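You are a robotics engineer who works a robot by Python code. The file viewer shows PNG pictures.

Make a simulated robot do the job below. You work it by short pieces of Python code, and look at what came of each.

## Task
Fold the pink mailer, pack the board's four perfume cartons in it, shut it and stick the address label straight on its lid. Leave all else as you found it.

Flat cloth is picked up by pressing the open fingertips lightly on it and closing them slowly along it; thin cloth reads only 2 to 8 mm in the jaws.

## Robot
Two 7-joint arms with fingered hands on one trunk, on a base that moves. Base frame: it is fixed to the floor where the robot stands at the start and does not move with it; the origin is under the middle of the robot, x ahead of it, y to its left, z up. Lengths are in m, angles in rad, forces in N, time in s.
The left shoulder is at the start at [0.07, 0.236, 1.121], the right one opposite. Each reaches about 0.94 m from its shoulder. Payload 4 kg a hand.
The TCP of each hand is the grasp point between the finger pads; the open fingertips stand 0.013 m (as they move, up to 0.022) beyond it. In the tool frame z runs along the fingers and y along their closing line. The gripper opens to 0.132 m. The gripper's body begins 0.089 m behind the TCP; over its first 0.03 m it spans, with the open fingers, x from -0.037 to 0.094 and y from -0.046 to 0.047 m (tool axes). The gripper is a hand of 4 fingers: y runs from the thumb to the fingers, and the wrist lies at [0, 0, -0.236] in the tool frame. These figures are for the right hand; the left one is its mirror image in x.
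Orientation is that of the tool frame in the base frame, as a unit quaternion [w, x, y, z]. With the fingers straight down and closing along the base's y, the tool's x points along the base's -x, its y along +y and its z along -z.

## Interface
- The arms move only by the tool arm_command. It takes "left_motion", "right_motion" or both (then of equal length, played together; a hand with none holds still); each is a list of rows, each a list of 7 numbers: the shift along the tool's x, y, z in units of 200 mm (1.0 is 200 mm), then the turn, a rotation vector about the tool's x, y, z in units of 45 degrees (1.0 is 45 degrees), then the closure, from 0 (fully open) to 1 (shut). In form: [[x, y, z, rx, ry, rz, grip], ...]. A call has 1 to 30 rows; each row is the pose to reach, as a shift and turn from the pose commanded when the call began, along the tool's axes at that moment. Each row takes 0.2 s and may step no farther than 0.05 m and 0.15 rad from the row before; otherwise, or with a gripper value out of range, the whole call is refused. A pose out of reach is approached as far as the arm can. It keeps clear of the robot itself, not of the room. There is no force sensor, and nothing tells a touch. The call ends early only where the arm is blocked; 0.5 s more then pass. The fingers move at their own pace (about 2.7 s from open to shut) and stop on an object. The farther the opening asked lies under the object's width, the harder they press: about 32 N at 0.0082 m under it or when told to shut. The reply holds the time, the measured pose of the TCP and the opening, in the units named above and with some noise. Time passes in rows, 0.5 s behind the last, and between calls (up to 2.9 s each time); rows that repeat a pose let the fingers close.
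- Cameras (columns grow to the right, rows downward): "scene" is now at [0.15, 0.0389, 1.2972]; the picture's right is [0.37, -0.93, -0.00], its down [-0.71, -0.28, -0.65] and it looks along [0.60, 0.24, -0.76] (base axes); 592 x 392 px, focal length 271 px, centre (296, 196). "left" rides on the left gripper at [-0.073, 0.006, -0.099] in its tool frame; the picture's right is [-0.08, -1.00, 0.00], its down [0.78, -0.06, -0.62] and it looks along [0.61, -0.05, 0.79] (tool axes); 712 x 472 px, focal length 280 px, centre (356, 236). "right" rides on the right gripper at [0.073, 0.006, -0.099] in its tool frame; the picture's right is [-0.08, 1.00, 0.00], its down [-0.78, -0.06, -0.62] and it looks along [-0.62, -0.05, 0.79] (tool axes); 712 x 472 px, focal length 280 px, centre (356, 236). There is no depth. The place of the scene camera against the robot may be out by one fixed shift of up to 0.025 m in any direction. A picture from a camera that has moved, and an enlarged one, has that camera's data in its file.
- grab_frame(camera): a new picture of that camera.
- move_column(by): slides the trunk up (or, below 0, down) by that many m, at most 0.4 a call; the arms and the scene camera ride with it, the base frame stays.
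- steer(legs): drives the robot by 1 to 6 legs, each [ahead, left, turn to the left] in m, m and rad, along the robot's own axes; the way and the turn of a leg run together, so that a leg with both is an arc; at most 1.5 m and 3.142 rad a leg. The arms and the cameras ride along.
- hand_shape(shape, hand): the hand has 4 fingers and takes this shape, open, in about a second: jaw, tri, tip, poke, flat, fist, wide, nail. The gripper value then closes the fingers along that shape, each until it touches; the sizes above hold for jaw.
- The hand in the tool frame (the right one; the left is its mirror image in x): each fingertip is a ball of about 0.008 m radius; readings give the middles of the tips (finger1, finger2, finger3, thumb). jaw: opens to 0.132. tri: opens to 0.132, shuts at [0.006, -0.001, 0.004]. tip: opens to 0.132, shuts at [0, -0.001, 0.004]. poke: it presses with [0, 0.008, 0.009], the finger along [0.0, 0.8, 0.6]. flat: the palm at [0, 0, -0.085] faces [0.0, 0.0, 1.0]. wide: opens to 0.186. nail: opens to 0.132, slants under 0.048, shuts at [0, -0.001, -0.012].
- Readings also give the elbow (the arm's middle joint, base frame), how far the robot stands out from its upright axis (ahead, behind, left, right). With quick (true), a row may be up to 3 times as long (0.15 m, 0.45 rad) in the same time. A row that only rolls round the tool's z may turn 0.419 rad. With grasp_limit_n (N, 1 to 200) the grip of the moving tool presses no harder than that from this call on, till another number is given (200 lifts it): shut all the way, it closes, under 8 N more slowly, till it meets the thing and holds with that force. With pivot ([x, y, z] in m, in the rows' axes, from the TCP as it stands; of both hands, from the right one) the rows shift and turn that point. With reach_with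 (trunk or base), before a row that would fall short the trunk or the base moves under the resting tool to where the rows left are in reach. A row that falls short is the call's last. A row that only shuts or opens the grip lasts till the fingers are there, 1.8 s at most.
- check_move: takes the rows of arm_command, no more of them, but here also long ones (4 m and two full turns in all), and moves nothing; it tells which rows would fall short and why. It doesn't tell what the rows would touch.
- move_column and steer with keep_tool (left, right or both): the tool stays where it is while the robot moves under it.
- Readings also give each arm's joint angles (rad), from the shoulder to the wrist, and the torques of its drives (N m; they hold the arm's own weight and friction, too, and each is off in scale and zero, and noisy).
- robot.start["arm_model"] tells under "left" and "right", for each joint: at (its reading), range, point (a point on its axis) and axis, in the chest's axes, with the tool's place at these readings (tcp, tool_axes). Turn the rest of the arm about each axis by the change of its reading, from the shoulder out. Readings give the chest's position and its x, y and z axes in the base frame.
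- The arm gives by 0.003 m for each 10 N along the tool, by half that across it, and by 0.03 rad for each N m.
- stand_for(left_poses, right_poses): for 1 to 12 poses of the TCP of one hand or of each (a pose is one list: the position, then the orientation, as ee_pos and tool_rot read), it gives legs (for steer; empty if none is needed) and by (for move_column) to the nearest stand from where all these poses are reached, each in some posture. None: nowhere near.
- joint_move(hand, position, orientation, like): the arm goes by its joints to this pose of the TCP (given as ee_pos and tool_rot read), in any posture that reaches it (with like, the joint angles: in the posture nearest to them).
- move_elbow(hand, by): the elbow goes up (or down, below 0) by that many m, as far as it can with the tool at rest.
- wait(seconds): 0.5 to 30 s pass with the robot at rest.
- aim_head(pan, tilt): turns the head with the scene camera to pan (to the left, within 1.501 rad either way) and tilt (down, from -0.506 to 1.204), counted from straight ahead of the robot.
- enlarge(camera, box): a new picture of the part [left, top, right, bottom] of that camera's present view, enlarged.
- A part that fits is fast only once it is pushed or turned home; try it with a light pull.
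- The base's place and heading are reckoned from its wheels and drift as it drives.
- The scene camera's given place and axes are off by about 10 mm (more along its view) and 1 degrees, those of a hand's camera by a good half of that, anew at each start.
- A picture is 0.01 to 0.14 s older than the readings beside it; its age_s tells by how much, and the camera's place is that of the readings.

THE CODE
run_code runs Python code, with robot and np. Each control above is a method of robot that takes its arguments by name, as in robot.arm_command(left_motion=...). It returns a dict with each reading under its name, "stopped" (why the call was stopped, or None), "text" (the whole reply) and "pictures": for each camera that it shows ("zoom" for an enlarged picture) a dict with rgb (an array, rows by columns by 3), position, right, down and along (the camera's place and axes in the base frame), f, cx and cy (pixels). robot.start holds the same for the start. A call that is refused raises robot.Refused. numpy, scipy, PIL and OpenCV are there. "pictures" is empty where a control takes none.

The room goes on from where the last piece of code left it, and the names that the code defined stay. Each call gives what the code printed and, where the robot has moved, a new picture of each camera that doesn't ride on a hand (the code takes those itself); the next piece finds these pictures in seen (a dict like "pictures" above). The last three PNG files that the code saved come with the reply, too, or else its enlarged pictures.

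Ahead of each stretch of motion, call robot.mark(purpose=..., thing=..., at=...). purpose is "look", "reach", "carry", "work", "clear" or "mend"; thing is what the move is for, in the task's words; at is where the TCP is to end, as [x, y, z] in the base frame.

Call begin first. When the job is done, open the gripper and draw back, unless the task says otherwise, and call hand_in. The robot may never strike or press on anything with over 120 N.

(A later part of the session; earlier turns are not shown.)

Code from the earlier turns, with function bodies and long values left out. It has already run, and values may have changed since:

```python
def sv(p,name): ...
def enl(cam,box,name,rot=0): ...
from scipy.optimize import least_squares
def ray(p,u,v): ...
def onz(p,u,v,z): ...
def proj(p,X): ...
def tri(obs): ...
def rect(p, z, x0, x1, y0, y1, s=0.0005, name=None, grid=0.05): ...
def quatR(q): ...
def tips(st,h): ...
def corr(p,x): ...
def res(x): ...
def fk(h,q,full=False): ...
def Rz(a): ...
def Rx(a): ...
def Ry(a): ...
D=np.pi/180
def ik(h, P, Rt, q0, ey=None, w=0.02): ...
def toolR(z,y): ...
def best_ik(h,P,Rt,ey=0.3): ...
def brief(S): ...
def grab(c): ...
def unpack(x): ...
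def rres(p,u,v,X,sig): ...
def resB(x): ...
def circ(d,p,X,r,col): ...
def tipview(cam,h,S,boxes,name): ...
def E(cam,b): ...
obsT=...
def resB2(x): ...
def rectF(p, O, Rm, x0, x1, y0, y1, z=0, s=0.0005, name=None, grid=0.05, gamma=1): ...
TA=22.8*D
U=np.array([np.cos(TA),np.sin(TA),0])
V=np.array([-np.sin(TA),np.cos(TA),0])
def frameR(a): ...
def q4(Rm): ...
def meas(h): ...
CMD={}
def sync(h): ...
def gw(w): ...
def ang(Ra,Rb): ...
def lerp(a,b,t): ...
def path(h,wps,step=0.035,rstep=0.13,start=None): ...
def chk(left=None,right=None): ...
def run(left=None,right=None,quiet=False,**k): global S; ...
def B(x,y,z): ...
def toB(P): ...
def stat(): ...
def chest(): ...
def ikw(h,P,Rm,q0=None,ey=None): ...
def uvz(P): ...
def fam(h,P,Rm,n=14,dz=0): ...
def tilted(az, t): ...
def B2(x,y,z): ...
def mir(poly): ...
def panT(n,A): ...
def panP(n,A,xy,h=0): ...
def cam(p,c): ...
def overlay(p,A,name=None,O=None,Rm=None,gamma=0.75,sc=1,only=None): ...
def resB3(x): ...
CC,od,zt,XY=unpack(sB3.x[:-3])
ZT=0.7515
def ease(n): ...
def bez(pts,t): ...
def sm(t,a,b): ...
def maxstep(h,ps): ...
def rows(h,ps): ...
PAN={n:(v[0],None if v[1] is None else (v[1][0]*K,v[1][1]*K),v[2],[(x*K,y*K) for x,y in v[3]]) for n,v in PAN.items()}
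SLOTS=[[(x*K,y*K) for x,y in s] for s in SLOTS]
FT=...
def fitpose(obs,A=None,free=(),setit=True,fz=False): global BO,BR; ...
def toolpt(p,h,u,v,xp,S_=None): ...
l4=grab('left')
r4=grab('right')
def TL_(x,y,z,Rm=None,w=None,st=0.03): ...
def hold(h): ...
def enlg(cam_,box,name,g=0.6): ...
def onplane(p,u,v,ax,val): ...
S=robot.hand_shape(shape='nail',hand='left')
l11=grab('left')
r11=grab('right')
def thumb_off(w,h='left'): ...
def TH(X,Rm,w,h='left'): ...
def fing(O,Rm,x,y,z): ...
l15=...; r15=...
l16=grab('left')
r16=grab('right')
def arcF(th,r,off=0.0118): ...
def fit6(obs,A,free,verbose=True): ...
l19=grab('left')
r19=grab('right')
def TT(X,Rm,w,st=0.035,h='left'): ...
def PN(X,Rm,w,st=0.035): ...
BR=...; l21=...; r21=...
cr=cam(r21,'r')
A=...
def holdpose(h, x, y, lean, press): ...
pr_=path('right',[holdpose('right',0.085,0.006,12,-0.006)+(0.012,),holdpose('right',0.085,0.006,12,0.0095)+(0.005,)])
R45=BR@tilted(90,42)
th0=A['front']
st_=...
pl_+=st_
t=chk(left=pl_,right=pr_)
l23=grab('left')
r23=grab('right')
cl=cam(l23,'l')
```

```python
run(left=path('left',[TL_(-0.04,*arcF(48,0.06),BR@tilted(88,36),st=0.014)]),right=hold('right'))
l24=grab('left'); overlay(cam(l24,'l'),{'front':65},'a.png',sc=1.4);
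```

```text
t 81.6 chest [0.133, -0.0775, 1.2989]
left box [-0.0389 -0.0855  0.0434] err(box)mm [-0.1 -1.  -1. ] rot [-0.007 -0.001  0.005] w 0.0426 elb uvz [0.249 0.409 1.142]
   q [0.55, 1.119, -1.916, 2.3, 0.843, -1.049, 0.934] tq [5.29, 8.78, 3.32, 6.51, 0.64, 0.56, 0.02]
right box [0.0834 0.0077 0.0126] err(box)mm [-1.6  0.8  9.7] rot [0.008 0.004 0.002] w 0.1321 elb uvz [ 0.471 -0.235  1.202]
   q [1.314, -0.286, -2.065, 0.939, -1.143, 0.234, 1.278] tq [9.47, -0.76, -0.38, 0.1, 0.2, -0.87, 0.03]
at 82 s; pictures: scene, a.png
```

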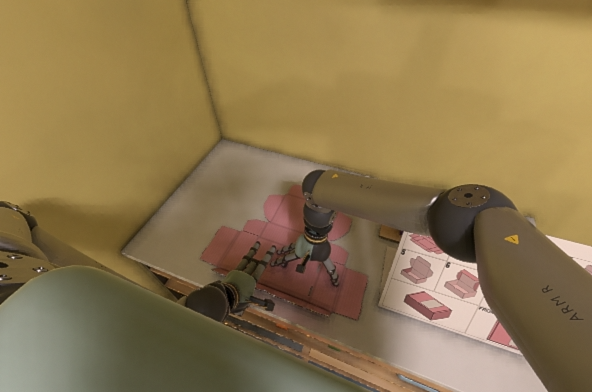

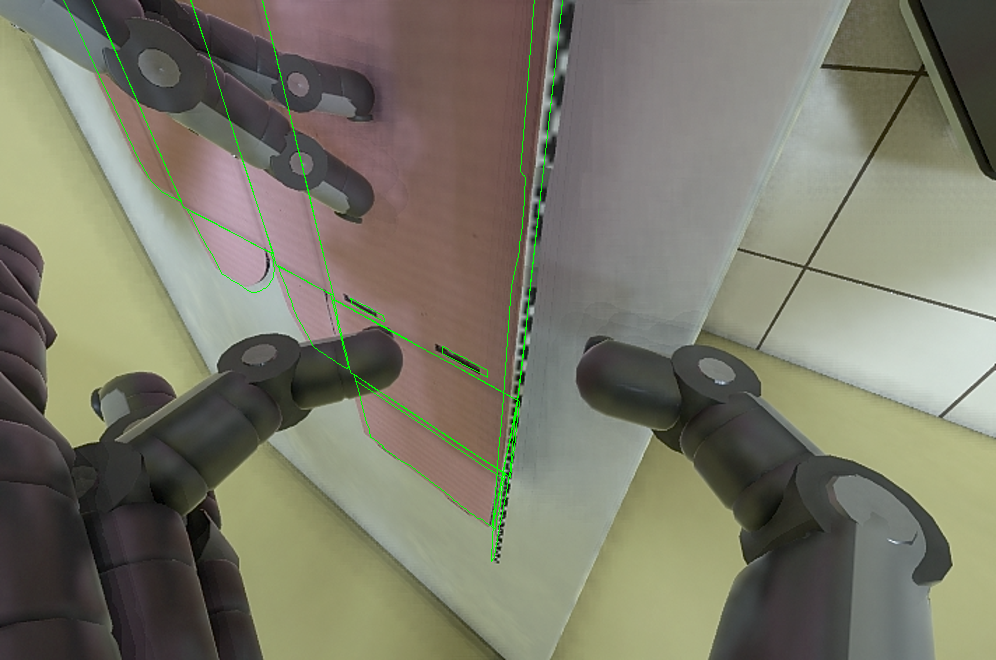

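```python
pr_=path('right',[holdpose('right',0.085,0.008,12,-0.004)+(0.007,),holdpose('right',0.088,0.034,10,-0.004)+(0.02,),holdpose('right',0.088,0.034,10,0.0095)+(0.007,)])
pl_=hold('left')*(len(pr_)-3)
wps=[TL_(-0.025,*arcF(56,0.052),BR@tilted(90,40),st=0.008)]
for th,x,tl in ((70,-0.022,42),(85,-0.02,42),(100,-0.02,42),(113,-0.025,40),(125,-0.034,36),(136,-0.044,32),(146,-0.054,28),(155,-0.062,25)):
    wps.append(TL_(x,*arcF(th,0.048),BR@tilted(90,tl),st=0.03))
pl_+=path('left',wps)
print(len(pl_),len(pr_)); t=chk(left=pl_,right=pr_)
if t.startswith('every'):
    robot.mark(purpose='work',thing='pink mailer: front wall',at=list(pl_[-1][0]))
    run(left=pl_,right=pr_); print(S['left_fingertips'][3],toB(tips(S,'left')),toB(tips(S,'right')))
    l25=grab('left'); overlay(cam(l25,'l'),{'front':155},'a.png',sc=1.4); r25=grab('right'); overlay(cam(r25,'r'),{'front':155},'c.png',sc=1.4)
```

```text
14 6
every row is in reach
left fingertips at the last pose, as now bent (base frame): [[0.524, 0.341, 0.837], [0.454, 0.337, 0.805], [0.503, 0.383, 0.831], [0.403, 0.315, 0.78]]
right fingertips at the last pose, as now bent (base frame): [[0.462, 0.288, 0.77], [0.49, 0.271, 0.749], [0.503, 0.305, 0.762], [0.551, 0.13, 0.75]]
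t 85.0 chest [0.1346, -0.0784, 1.3]
left box [-0.0587  0.0004  0.0337] err(box)mm [ 3.3 -3.7  1.6] rot [-0.005 -0.009 -0.003] w 0.0435 elb uvz [0.287 0.404 1.16 ]
   q [0.679, 1.098, -1.375, 2.11, -0.724, -0.904, 2.091] tq [9.44, 10.13, 6.5, -0.38, 0.26, -1.19, -0.07]
right box [0.0842 0.0348 0.0127] err(box)mm [-3.8  0.   9.8] rot [ 0.004 -0.004 -0.   ] w 0.1322 elb uvz [ 0.467 -0.226  1.203]
   q [1.312, -0.328, -2.098, 0.815, -1.143, 0.267, 1.218] tq [9.62, -1.46, -0.19, 0.77, -0.07, -0.23, -0.05]
[0.0003, -0.0281, -0.0144] [[-0.0363  0.0881  0.0885]
 [-0.0582  0.0234  0.0566]
 [-0.082   0.0876  0.0861]
 [-0.0591 -0.0311  0.035 ]] [[-0.018   0.0147  0.0276]
 [ 0.0071  0.0348  0.0085]
 [-0.0192  0.0596  0.0202]
 [ 0.1591  0.034   0.0093]]
at 85 s; pictures: scene, a.png, c.png
```

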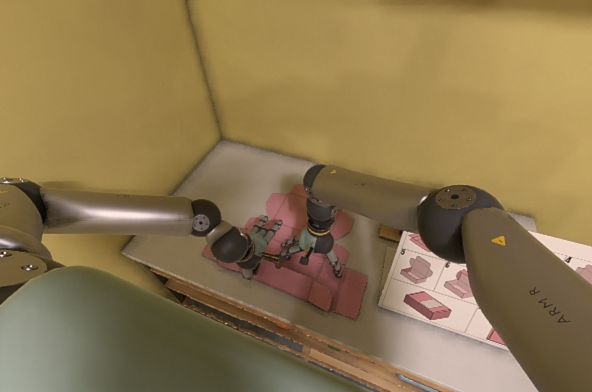

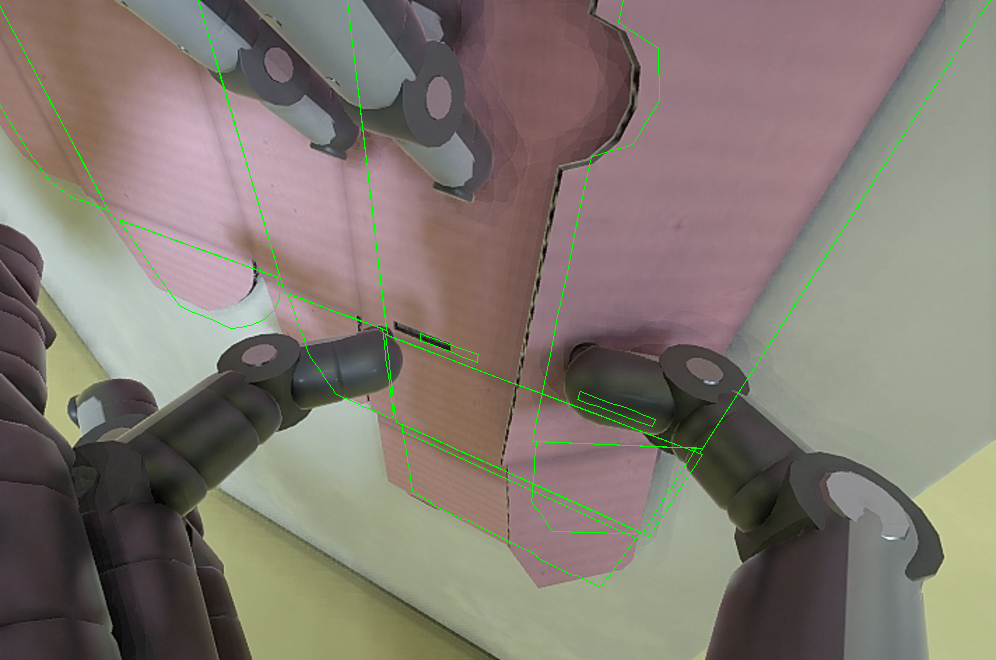

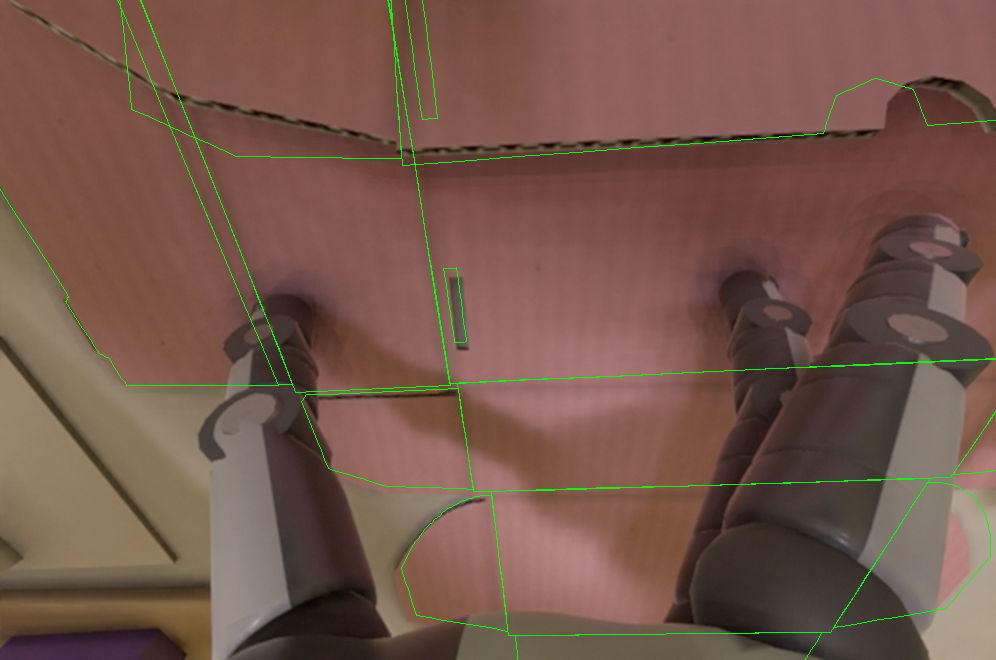

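```python
cl=cam(l25,'l');cr=cam(r25,'r'); zs_=E('scene',[200,215,370,335]); cz=cam(zs_,'s')
FT.update({'eFR1':('eFR',(0.170,-0.113)),'eFR2':('eFR',(0.145,-0.126))})
A=fitpose([('sBL',cl,421/1.4,336/1.4),('cBL',cl,359/1.4,319/1.4),('iBL',cl,388/1.4,480/1.4),('nL',cl,556/1.4,169/1.4),('wFL',cl,502/1.4,465/1.4),('eFL2',cl,507/1.4,543/1.4),('eFL1',cl,539/1.4,588/1.4),('sBR',cr,459/1.4,314/1.4),('cBR',cr,456/1.4,392/1.4),('nR',cr,884/1.4,133/1.4),('wFR',cr,400/1.4,153/1.4),('eFR2',cr,175/1.4,100/1.4),('eFR1',cr,10/1.4,6/1.4)],A={'front':140},free=('front','eFL','eFR'))
overlay(cl,A,'a.png',sc=1.4); overlay(cz,A,'b.png',sc=1.4); enlg('scene',[280,255,370,325],'c.png',0.7);
```

```text
pose uvz [0.533 0.073 0.751] yaw rel table -2.5 shift(box) [-1.7  8.9  0. ] {'front': 142.5, 'eFL': -18.3, 'eFR': -15.8} res mm [0.8 1.2 0.7 2.5 0.6 1.5 1.3 1.4 2.1 1.8 0.4 0.2 0.5]
at 85 s; pictures: a.png, b.png, c.png
```

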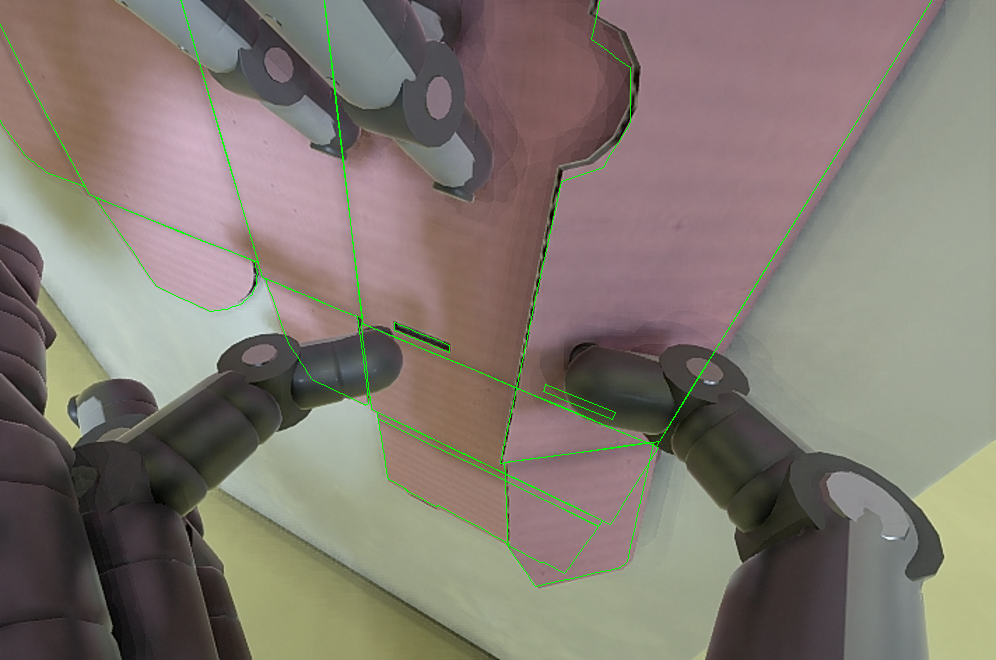

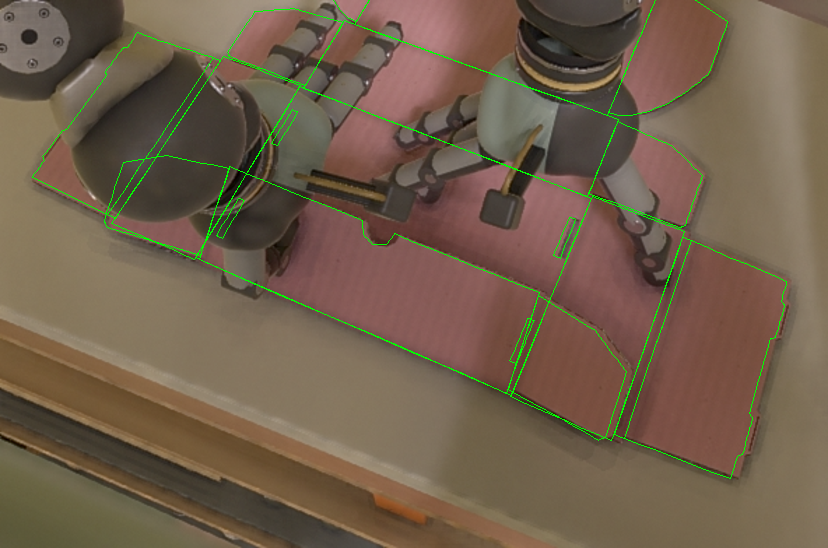

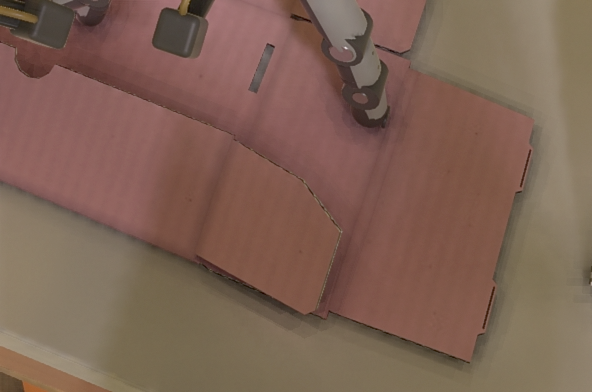

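```python
wps=[TL_(-0.058,*arcF(th,r),BR@tilted(88,25),st=0.03) for th,r in ((126,0.047),(108,0.049),(92,0.051),(76,0.054),(56,0.062))]
robot.mark(purpose='clear',thing='pink mailer: front wall',at=list(wps[-1][0]))
run(left=path('left',wps),right=[holdpose('right',0.088,0.026,10,0.0095)[:0]+(CMD['right'][0],CMD['right'][1],0)])
l26=grab('left'); cl=cam(l26,'l'); overlay(cl,{'front':70},'a.png',sc=1.4); z26=E('scene',[200,215,370,335]); overlay(cam(z26,'s'),{'front':70},'b.png',sc=1.4);
```

```text
t 86.8 chest [0.135, -0.0769, 1.2991]
left box [-0.0569 -0.082   0.0452] err(box)mm [-0.1 -3.2 -0.8] rot [-0.003  0.001  0.006] w 0.0426 elb uvz [0.244 0.43  1.18 ]
   q [0.567, 1.243, -1.436, 2.295, -0.485, -0.979, 1.881] tq [7.04, 9.73, 5.59, 5.01, 0.69, 0.11, -0.05]
right box [0.0845 0.0301 0.012 ] err(box)mm [-3.9  0.1  9.1] rot [ 0.001  0.002 -0.003] w 0.1322 elb uvz [ 0.467 -0.226  1.205]
   q [1.314, -0.319, -2.091, 0.829, -1.14, 0.264, 1.22] tq [10.6, 0.33, 0.23, 0.88, -0.02, -0.83, 0.0]
at 87 s; pictures: scene, a.png, b.png
```

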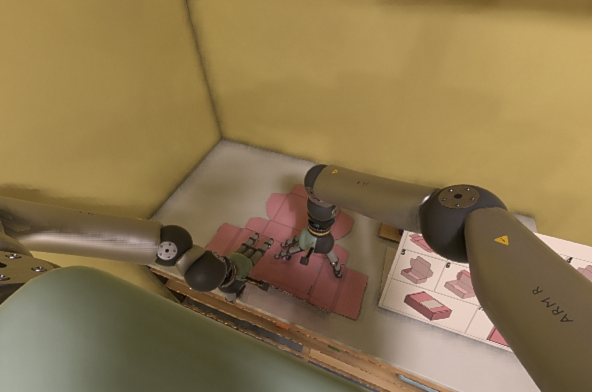

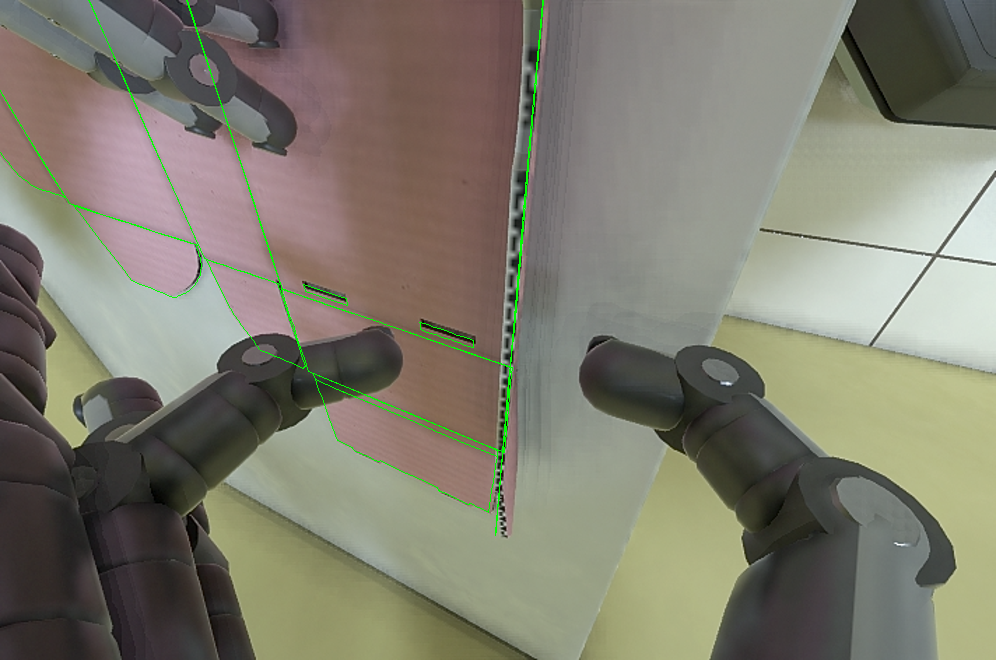

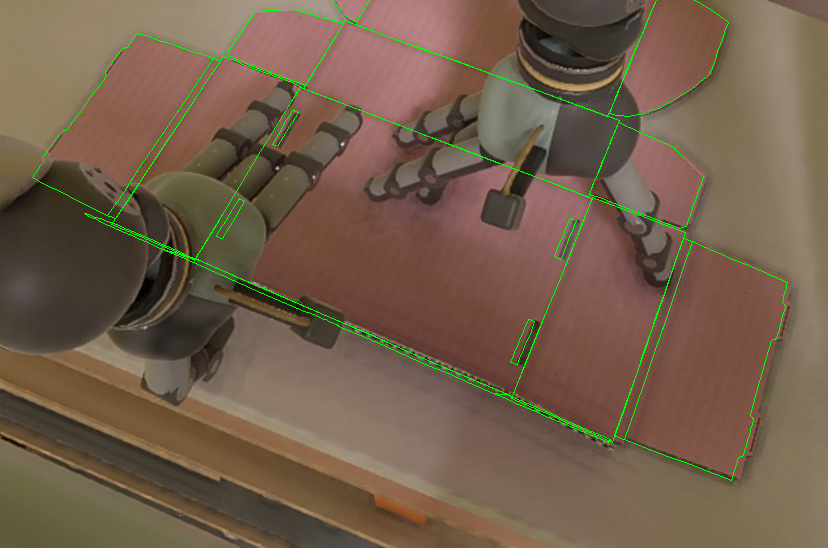

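```python
AS={'front':71.5,'eFL':-8,'eFR':-8}
sync('left')
CMD['right']=(CMD['right'][0]+BR@np.array([-0.003,0,0]),CMD['right'][1])
wL=0.042; RN=BR@tilted(0,7)
pl_=path('left',[TL_(-0.075,-0.112,0.085,BR@tilted(78,20),st=0.025),TL_(-0.17,0.03,0.09,BR@tilted(25,10),st=0.04),TL_(-0.19,0.095,0.04,RN,st=0.035),TL_(-0.19,0.095,0.018,RN,st=0.012)])
pr_=path('right',[holdpose('right',0.088,0.03,10,-0.004)+(0.007,),holdpose('right',0.118,-0.002,0,-0.006)+(0.015,)])
t=chk(left=pl_,right=pr_)
if t.startswith('every'):
    robot.mark(purpose='reach',thing='pink mailer: back wall',at=list(pl_[-1][0]))
    run(left=pl_,right=pr_); print(toB(tips(S,'left')),toB(tips(S,'right')))
    l27=grab('left'); overlay(cam(l27,'l'),AS,'a.png',sc=1.4); r27=grab('right'); overlay(cam(r27,'r'),AS,'c.png',sc=1.4)
```

```text
every row is in reach
left fingertips at the last pose, as now bent (base frame): [[0.513, 0.353, 0.786], [0.51, 0.429, 0.775], [0.555, 0.37, 0.783], [0.488, 0.486, 0.769]]
right fingertips at the last pose, as now bent (base frame): [[0.445, 0.248, 0.781], [0.476, 0.23, 0.764], [0.488, 0.264, 0.781], [0.529, 0.088, 0.764]]
t 90.6 chest [0.1388, -0.0751, 1.2992]
left box [-0.157   0.0959  0.0085] err(box)mm [ 0.3  0.9 -1.2] rot [-0.002 -0.002  0.001] w 0.0413 elb uvz [0.39  0.349 1.175]
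   q [1.056, 0.848, -1.443, 1.246, -1.169, -0.113, 0.288] tq [17.36, 6.31, 8.29, 1.48, 0.02, 0.27, 0.05]
right box [ 0.1212 -0.0026  0.0168] err(box)mm [ 3.2 -0.6 -1.7] rot [-0.001  0.006  0.006] w 0.1315 elb uvz [ 0.495 -0.3    1.216]
   q [1.367, -0.101, -2.035, 1.375, -1.093, -0.119, 1.527] tq [19.36, -1.72, 7.29, 1.65, -0.25, 0.06, 0.29]
[[-0.0567  0.0734  0.034 ]
 [-0.1298  0.096   0.0232]
 [-0.0581  0.119   0.0303]
 [-0.1889  0.0957  0.0168]] [[ 0.0193 -0.0256  0.0292]
 [ 0.0476 -0.0032  0.0113]
 [ 0.0178  0.0199  0.0294]
 [ 0.1974 -0.0026  0.0126]]
at 91 s; pictures: scene, a.png, c.png
```

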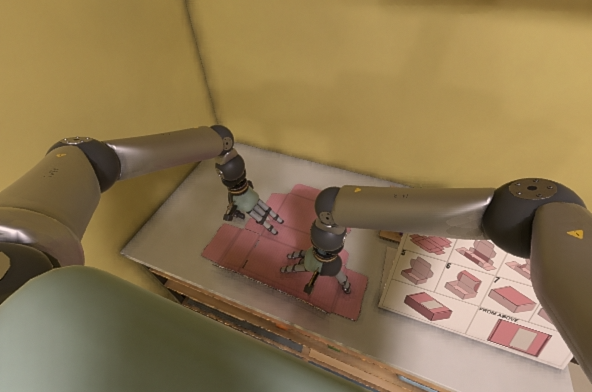

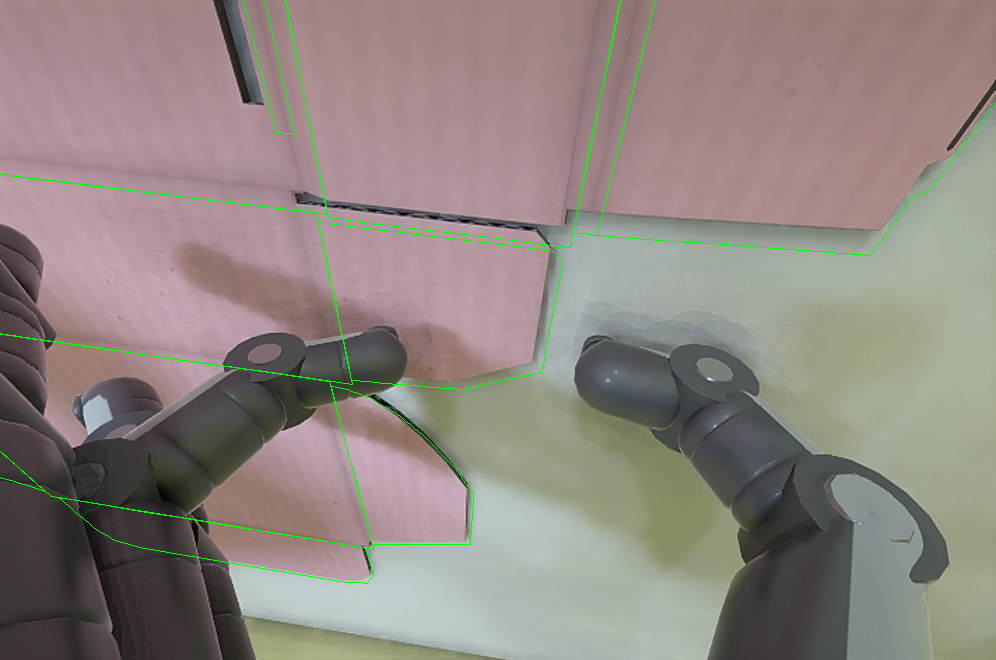

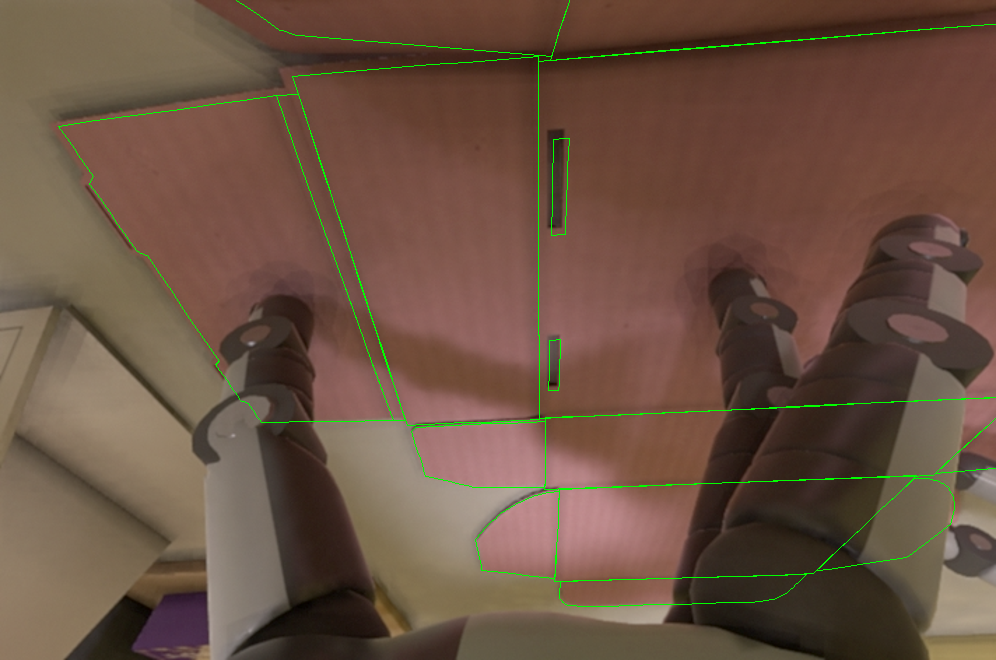

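```python
cl=cam(l27,'l')
ob27=[(('base',(-0.102,0.0507)),cl,253/1.4,103/1.4),('cBL',cl,298/1.4,198/1.4),(('eBL',(-0.170,0.0745)),cl,550/1.4,246/1.4),(('eBL',(-0.170,0.113)),cl,532/1.4,362/1.4),(('oL',(-0.171,0.070)),cl,566/1.4,224/1.4),('iBL',cl,880/1.4,229/1.4),('fL',cl,466/1.4,540/1.4),(('fL',(-0.151,0.191)),cl,467/1.4,488/1.4),(('lid',(-0.097,0.264)),cl,367/1.4,547/1.4)]
A_,O_,R_=fit6(ob27,AS,())
print('thumb in fitted frame',(tips(S,'left')-O_)@R_, 'cam',(cl['position']-O_)@R_, toB(cl['position']))
overlay(cl,AS,'a.png',O_,R_,sc=1.4)
tipview('left','left',S,[[150,215,310,320],[390,215,550,320]],'b.png')
```

```text
shift mm [ 3.8 -5.6  5.2] rot deg [-0.6 -0.5  0.2] {} res [0.3 0.2 1.1 0.7 1.2 0.1 0.  0.6 0.3]
thumb in fitted frame [[-0.06    0.0789  0.0302]
 [-0.133   0.1019  0.0202]
 [-0.0611  0.1245  0.027 ]
 [-0.1922  0.102   0.0144]] cam [-0.1636  0.0333  0.0889] [-0.1607  0.028   0.0923]
at 91 s; pictures: a.png, b.png
```

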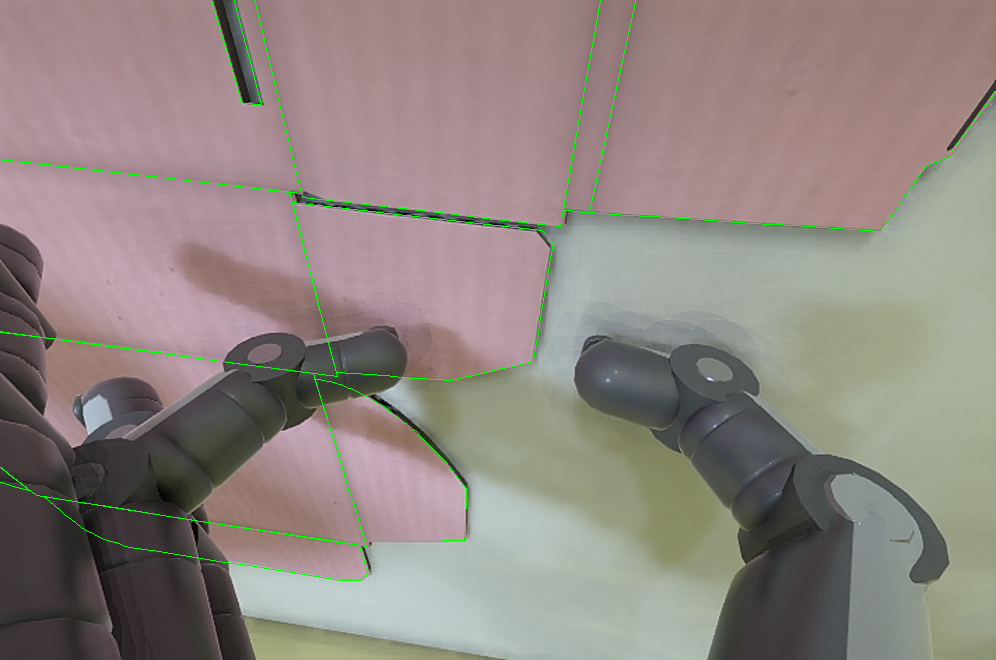

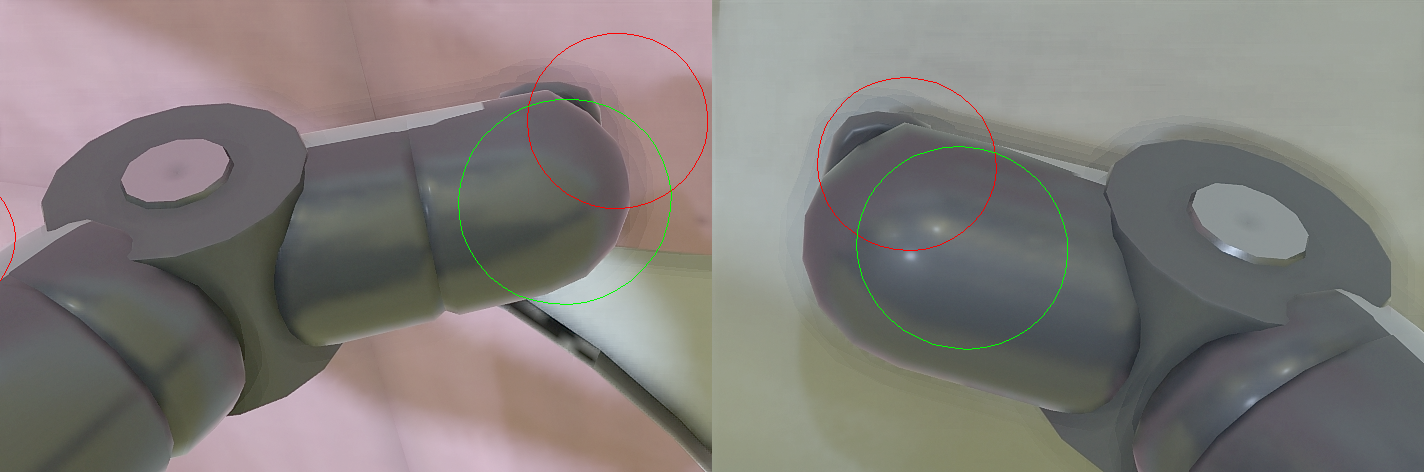

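```python
f14=lambda *a:[x/1.4 for x in a]
SETS=[
 [('l',l4,n,*f14(u,v)) for n,u,v in (('iFL',669,519),('iBL',463,572),('sFL',476,371),('sBL',321,440),('cFL',573,339),('cBL',271,470))]+[('r',r4,n,*f14(u,v)) for n,u,v in (('sFR',674,199),('cFR',718,56),('sBR',591,374),('fR',431,566))],
 [('l',l11,n,u,v) for n,u,v in (('sBL',137,223),('iFL',290,355),('eFL1',345,322),('eFL2',361,304),('nR',386,42),('nL',381,103))]+[('r',r11,n,u/1.2,v/1.2) for n,u,v in (('sFR',533,170),('sBR',506,322),('iFR',87,92))],
 [('l',l15,n,*f14(u,v)) for n,u,v in (('iFL',347,387),('eFL1',558,267),('wFL',779,24))]+[('r',r15,n,*f14(u,v)) for n,u,v in (('sFR',631,238),('sBR',561,395),('iFR',118,30),('fR',416,572))],
 [('l',l16,n,*f14(u,v)) for n,u,v in (('iFL',361,376),('eFL1',552,193),('eFL2',640,80))]+[('r',r16,n,*f14(u,v)) for n,u,v in (('sFR',566,188),('sBR',551,366),('iFR',53,100),('fR',464,566))],
 [('l',l19,n,*f14(u,v)) for n,u,v in (('iFL',412,472),('sFL',358,265),('sBL',209,211),('cBL',152,199))]+[('r',r19,n,*f14(u,v)) for n,u,v in (('sFR',634,205),('sBR',588,379),('iFR',107,75))],
 [('l',l27,o[0],o[2],o[3]) for o in ob27]+[('l',l26,n,*f14(u,v)) for n,u,v in (('sFL',448,333),('sBL',325,292),('iBL',338,440),('iFL',490,511))]+[('r',r27,n,*f14(u,v)) for n,u,v in (('sFR',556,180),('sBR',552,364),('iFR',56,120),('fR',482,570),('cBR',540,417))],
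]
a3=E('left',[150,215,310,320]);a4=E('left',[390,215,550,320]); TL27=tips(S,'left')
obsT2=obsT+[('l',a3,523,195,TL27[1]),('l',a4,220,250,TL27[3])]*2
def flat(n):
    pn,xy=FT[n] if isinstance(n,str) else n; return np.r_[xy,0]
PICS={}
for s_ in SETS:
    for o in s_: PICS.setdefault(id(o[1]),len(PICS))
def resC(x):
    C=dict(l=x[:6],r=x[6:12]); k=x[12]; dz=x[13]; poses=x[14:14+3*len(SETS)].reshape(-1,3); pe=x[14+3*len(SETS):].reshape(-1,6); r=[]
    for s_,ps in zip(SETS,poses):
        Rm=frameR(ps[2]);O=np.r_[ps[:2],ZT+dz]
        for c,p,n,u,v in s_: r+=rres(corr(corr(p,C[c]),pe[PICS[id(p)]]),u,v,O+Rm@(flat(n)*k),0.0006)
    for c,p,u,v,X in obsT2: r+=rres(corr(p,C[c]),u,v,X,0.001)
    return np.r_[r,(k-1)/0.006,dz/0.001,(pe/[.001,.001,.001,.003,.003,.003]).ravel(),C['l'][3:]/0.015,C['r'][3:]/0.015,C['l'][:3]/0.015,C['r'][:3]/0.01]
p0=[(0.544,0.074,-15),(0.557,0.069,-18),(0.548,0.075,-13.5),(0.51,0.063,0),(0.536,0.064,-8),(0.533,0.073,-2.5)]
x0=np.r_[CC['l'],CC['r'],1,0,np.concatenate([np.r_[(u*U+v*V)[:2],TA+a*D] for u,v,a in p0]),np.zeros(6*len(PICS))]
sC=least_squares(resC,x0); x=sC.x
print(x[:6],x[6:12],x[12:14],np.sqrt(np.mean(sC.fun**2)))
ps=x[14:14+3*len(SETS)].reshape(-1,3)[-1]; print(toB(np.r_[ps[:2],ZT]),(ps[2]-TA)/D)
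print(np.round(x[14+3*len(SETS):].reshape(-1,6)*1000,1))
CCold=dict(CC); CC['l']=x[:6]; CC['r']=x[6:12]
cl=cam(l27,'l'); ob27=[(o[0],cl,o[2],o[3]) for o in ob27]
A_,O_,R_=fit6(ob27,AS,()); print((tips(S,'left')-O_)@R_)
```

```text
[ 0.0014 -0.0067  0.0163 -0.0057  0.0048  0.001 ] [-0.0043  0.0017 -0.0042 -0.0012 -0.0005 -0.0078] [0.9954 0.0018] 0.5738624947141541
[ 0.0023 -0.0045  0.    ] -2.0274787103150644
[[ 0.7  0.2  0.2  1.3  1.8 -0.4]
 [-0.7 -0.1  0.6  1.  -1.7  1.3]
 [ 0.2 -0.  -0.4 -0.6  1.2 -0.5]
 [ 0.3 -0.5  1.  -0.2  0.2  2.3]
 [-0.2  0.1 -0.6 -0.5 -0.6 -0.3]
 [ 0.2 -0.3 -0.   0.2  0.5 -0.6]
 [-0.7 -0.3  1.   0.1 -0.3 -0.6]
 [-0.5  0.1 -1.2 -2.   0.3 -1.3]
 [-0.1  0.2  0.5 -1.3 -0.2  0.2]
 [-0.5 -0.  -0.1  0.1 -0.5 -0.6]
 [-0.2 -0.2  0.8  0.4 -0.7  1.7]
 [ 0.4  0.3 -0.4 -0.5  0.9 -0.7]
 [ 0.3  0.   0.2  1.8 -0.1 -1.7]]
shift mm [ 2.8 -4.7  3.3] rot deg [-0.1 -0.3  0.6] {} res [0.3 0.2 1.1 0.7 1.2 0.1 0.  0.6 0.3]
[[-0.0586  0.0787  0.0311]
 [-0.1314  0.1022  0.0207]
 [-0.0594  0.1244  0.0275]
 [-0.1905  0.1026  0.0147]]
at 91 s; pictures: 214_zoom.png, 215_zoom.png
```

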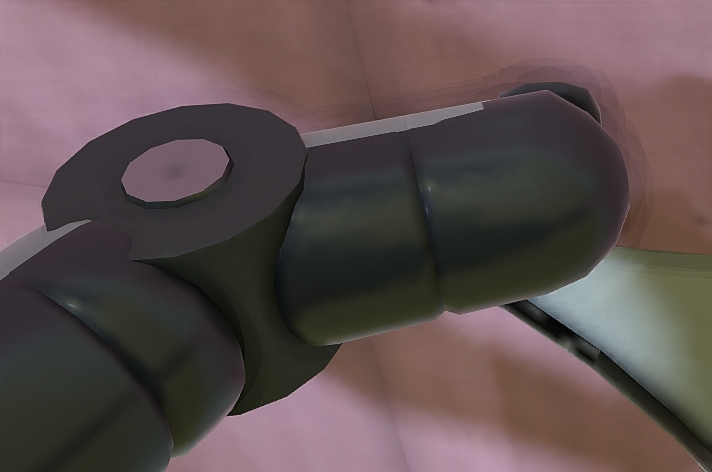

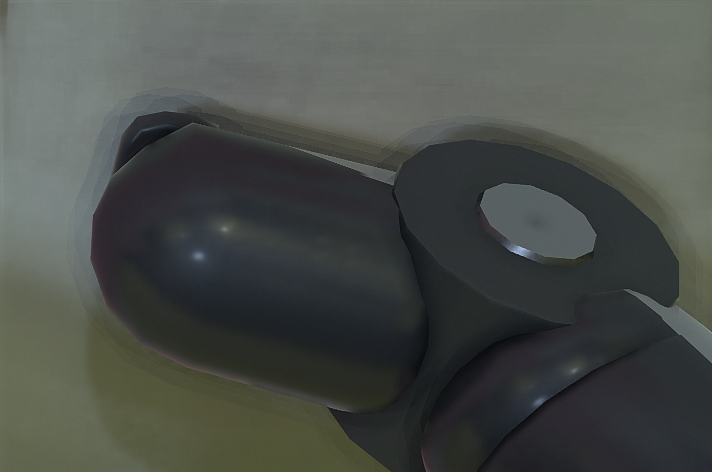

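```python
K=x[12]; ZT=0.7533
PAN={n:(v[0],None if v[1] is None else (v[1][0]*K,v[1][1]*K),v[2],[(a*K,b*K) for a,b in v[3]]) for n,v in PAN.items()}
SLOTS=[[(a*K,b*K) for a,b in s] for s in SLOTS]; FT={k:(v[0],(v[1][0]*K,v[1][1]*K)) for k,v in FT.items()}
BO=np.r_[ps[:2],ZT]; BR=frameR(ps[2])
def holdpose(h,x,y,lean,press):
    Rm=Rx(-lean*D)@(toolR((0,0,-1),(-1,0,0)) if h=='right' else toolR((0,0,-1),(1,0,0)))
    return (B(x,y,0.0062-press)-BR@Rm@np.array([0,0,0.0045]),BR@Rm,0)
sync('left');sync('right')
RN=BR@tilted(0,7)
pr_=path('right',[holdpose('right',0.118,0.0,0,0.010)+(0.005,)])
pl_=path('left',[TL_(-0.186,0.096,0.0058,RN,st=0.004),TL_(-0.1705,0.096,0.0058,RN,st=0.004)])
robot.mark(purpose='work',thing='pink mailer: back ear',at=list(pl_[-1][0]))
run(left=pl_,right=pr_); print(S['left_fingertips'][3],toB(tips(S,'left'))[[1,3]])
l28=grab('left'); overlay(cam(l28,'l'),AS,'a.png',sc=1.4); z5=enlg('left',[380,205,480,271],'b.png')
```

```text
t 92.5 chest [0.1349, -0.0766, 1.2972]
left box [-0.1414  0.0969 -0.0008] err(box)mm [-3.7  0.9  1.7] rot [-0.     0.008 -0.006] w 0.0456 elb uvz [0.391 0.344 1.174]
   q [1.059, 0.833, -1.48, 1.276, -1.143, -0.127, 0.339] tq [16.39, 1.47, 8.61, 3.81, 0.59, 1.83, -0.01]
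right box [0.1173 0.0021 0.0101] err(box)mm [-0.7  2.1  9.4] rot [ 0.003  0.004 -0.003] w 0.1319 elb uvz [ 0.491 -0.297  1.209]
   q [1.354, -0.11, -2.04, 1.351, -1.087, -0.122, 1.517] tq [12.01, -1.55, 2.76, 0.95, 0.83, -0.21, 0.21]
[0.0001, -0.0349, -0.0123] [[-0.1141  0.0968  0.0136]
 [-0.1775  0.0972  0.0075]]
at 92 s; pictures: scene, a.png, b.png
```

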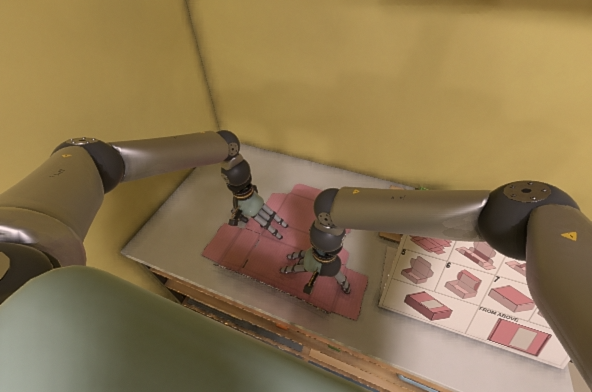

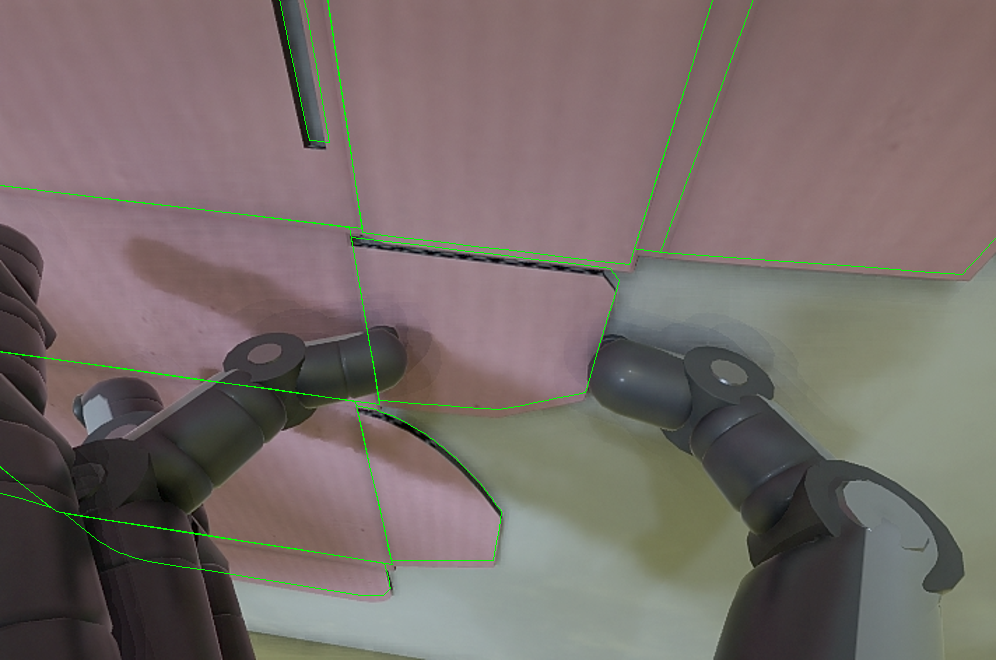

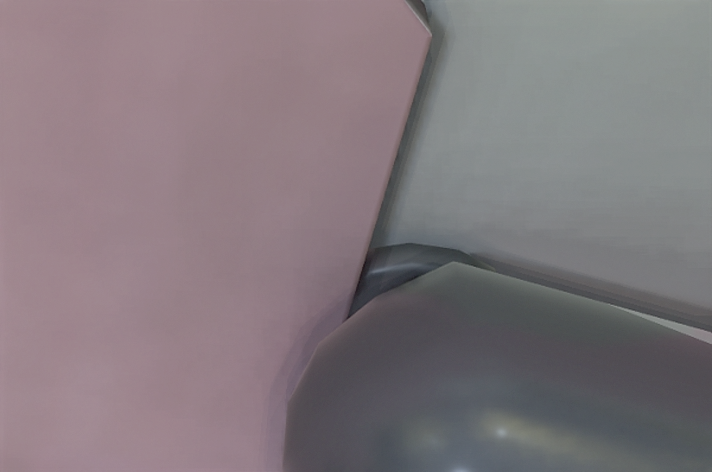

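```python
def earc(th,r,hx=-0.105):
    t=th*D; return (hx-r*np.cos(t)-0.0085-0.001*np.sin(t),-0.0015+r*np.sin(t)+0.009)
wps=[]
for th,r in ((2,0.0575),(6,0.058),(11,0.0585),(18,0.059),(27,0.0595),(38,0.060),(50,0.060),(62,0.060),(74,0.060),(86,0.059)):
    X,z=earc(th,r); wps.append(TL_(X,0.096,z,RN,st=0.03))
run(left=path('left',wps),right=hold('right')); print(S['left_fingertips'][3],toB(tips(S,'left'))[[1,3]])
l29=grab('left'); overlay(cam(l29,'l'),dict(AS,eBL=86),'a.png',sc=1.4); z29=enlg('scene',[200,170,370,310],'b.png',0.8)
```

```text
t 95.0 chest [0.1365, -0.0762, 1.2984]
left box [-0.0861  0.0954  0.062 ] err(box)mm [-0.3 -0.6  3.9] rot [ 0.002  0.006 -0.008] w 0.0395 elb uvz [0.4   0.345 1.192]
   q [1.127, 0.829, -1.421, 1.478, -1.292, -0.176, 0.545] tq [15.84, 3.16, 7.24, 1.46, 0.15, 0.46, -0.03]
right box [0.1177 0.002  0.0102] err(box)mm [-0.3  2.   9.5] rot [ 0.004 -0.001 -0.005] w 0.1319 elb uvz [ 0.492 -0.293  1.209]
   q [1.353, -0.117, -2.042, 1.342, -1.093, -0.119, 1.517] tq [11.34, -0.62, 2.61, 2.05, 0.59, -0.1, 0.25]
[-0.0008, -0.028, -0.0131] [[-0.0588  0.0953  0.0765]
 [-0.1155  0.0948  0.0718]]
at 96 s; pictures: scene, a.png, b.png
```

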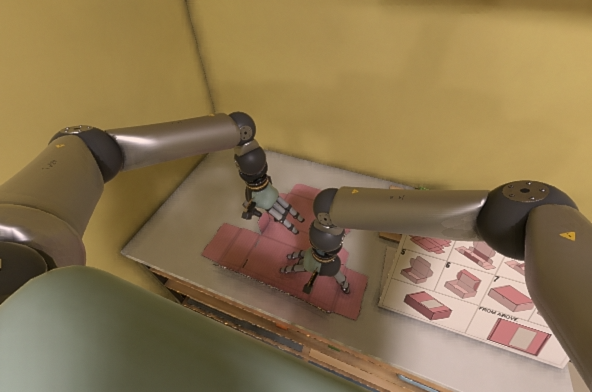

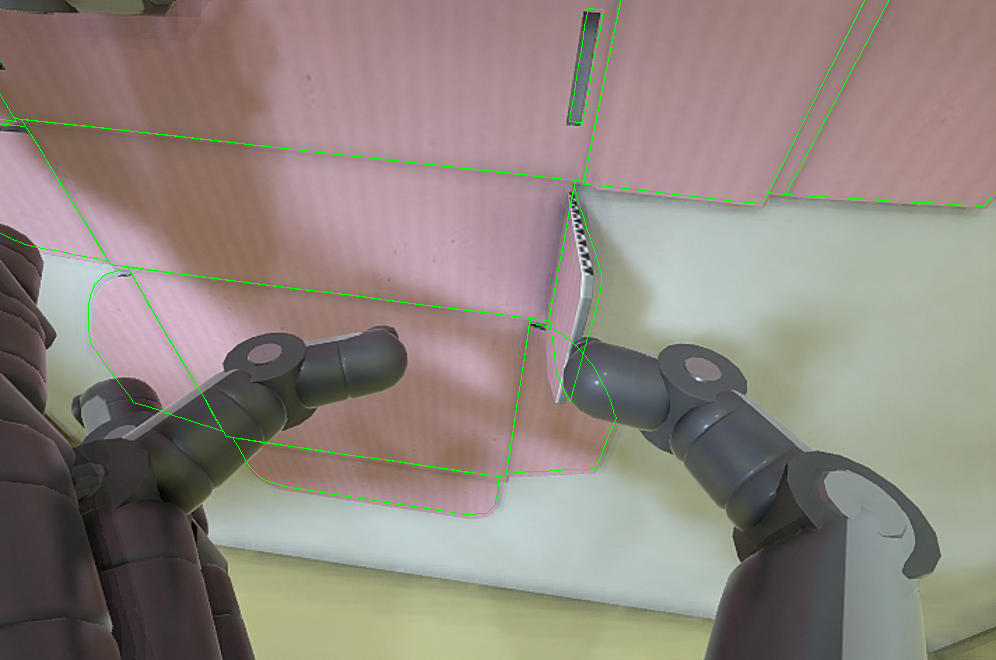

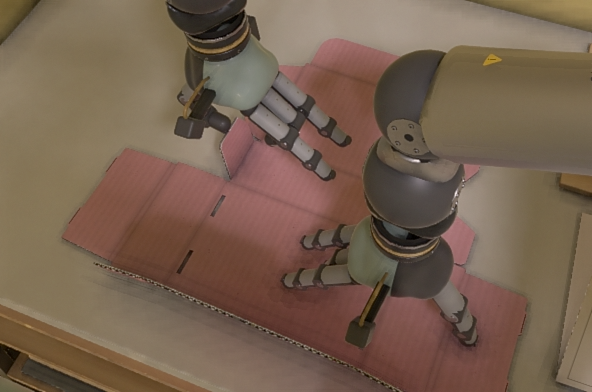

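```python
def earn(th,r,hx=-0.105):
    t=th*D; return (hx-r*np.cos(t)-0.0085-0.0015*np.sin(t),-0.0015+r*np.sin(t)+0.009-0.0015*np.cos(t))
wps=[]
for th,r,y in ((97,0.062,0.096),(109,0.061,0.097),(122,0.057,0.099),(135,0.052,0.101),(146,0.049,0.103),(130,0.043,0.105),(110,0.037,0.107)):
    X,z=earn(th,r); wps.append(TL_(X,y,z,RN,st=0.03))
wps.append(TL_(-0.1165,0.1075,0.042,BR@tilted(0,3),st=0.03))
pl_=path('left',wps)
pl_+=path('left',[PN(B(-0.105,0.1075,0.042),BR@tilted(0,0),0.0,0.005)],start=pl_[-1]); pl_+=[pl_[-1]]
run(left=pl_,right=hold('right')); print(S['left_fingertips'],toB(tips(S,'left')))
l30=grab('left'); overlay(cam(l30,'l'),dict(AS,eBL=90),'a.png',sc=1.4); z29=enlg('scene',[200,170,370,310],'b.png',0.8)
```

```text
t 98.6 chest [0.1344, -0.0775, 1.2988]
left box [-0.1048  0.1078  0.0348] err(box)mm [-0.8  0.3  4.8] rot [ 0.003 -0.005 -0.005] w 0.0071 elb uvz [0.417 0.322 1.187]
   q [1.138, 0.752, -1.492, 1.361, -1.278, -0.258, 0.524] tq [16.07, 4.06, 6.68, 0.76, 0.75, -0.17, -0.05]
right box [0.1174 0.0021 0.0104] err(box)mm [-0.6  2.1  9.7] rot [ 0.007  0.003 -0.005] w 0.1319 elb uvz [ 0.492 -0.293  1.209]
   q [1.353, -0.117, -2.042, 1.34, -1.089, -0.12, 1.515] tq [11.32, -2.01, 2.32, 1.58, 0.2, 0.13, 0.19]
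[[-0.0234, 0.0869, 0.0], [0.0, 0.0053, -0.0188], [0.0233, 0.0879, -0.0005], [-0.0003, -0.0105, -0.0144]] [[-0.018   0.084   0.0351]
 [-0.0995  0.1077  0.0536]
 [-0.0168  0.1307  0.0358]
 [-0.1153  0.1075  0.0491]]
at 99 s; pictures: scene, a.png, b.png
```

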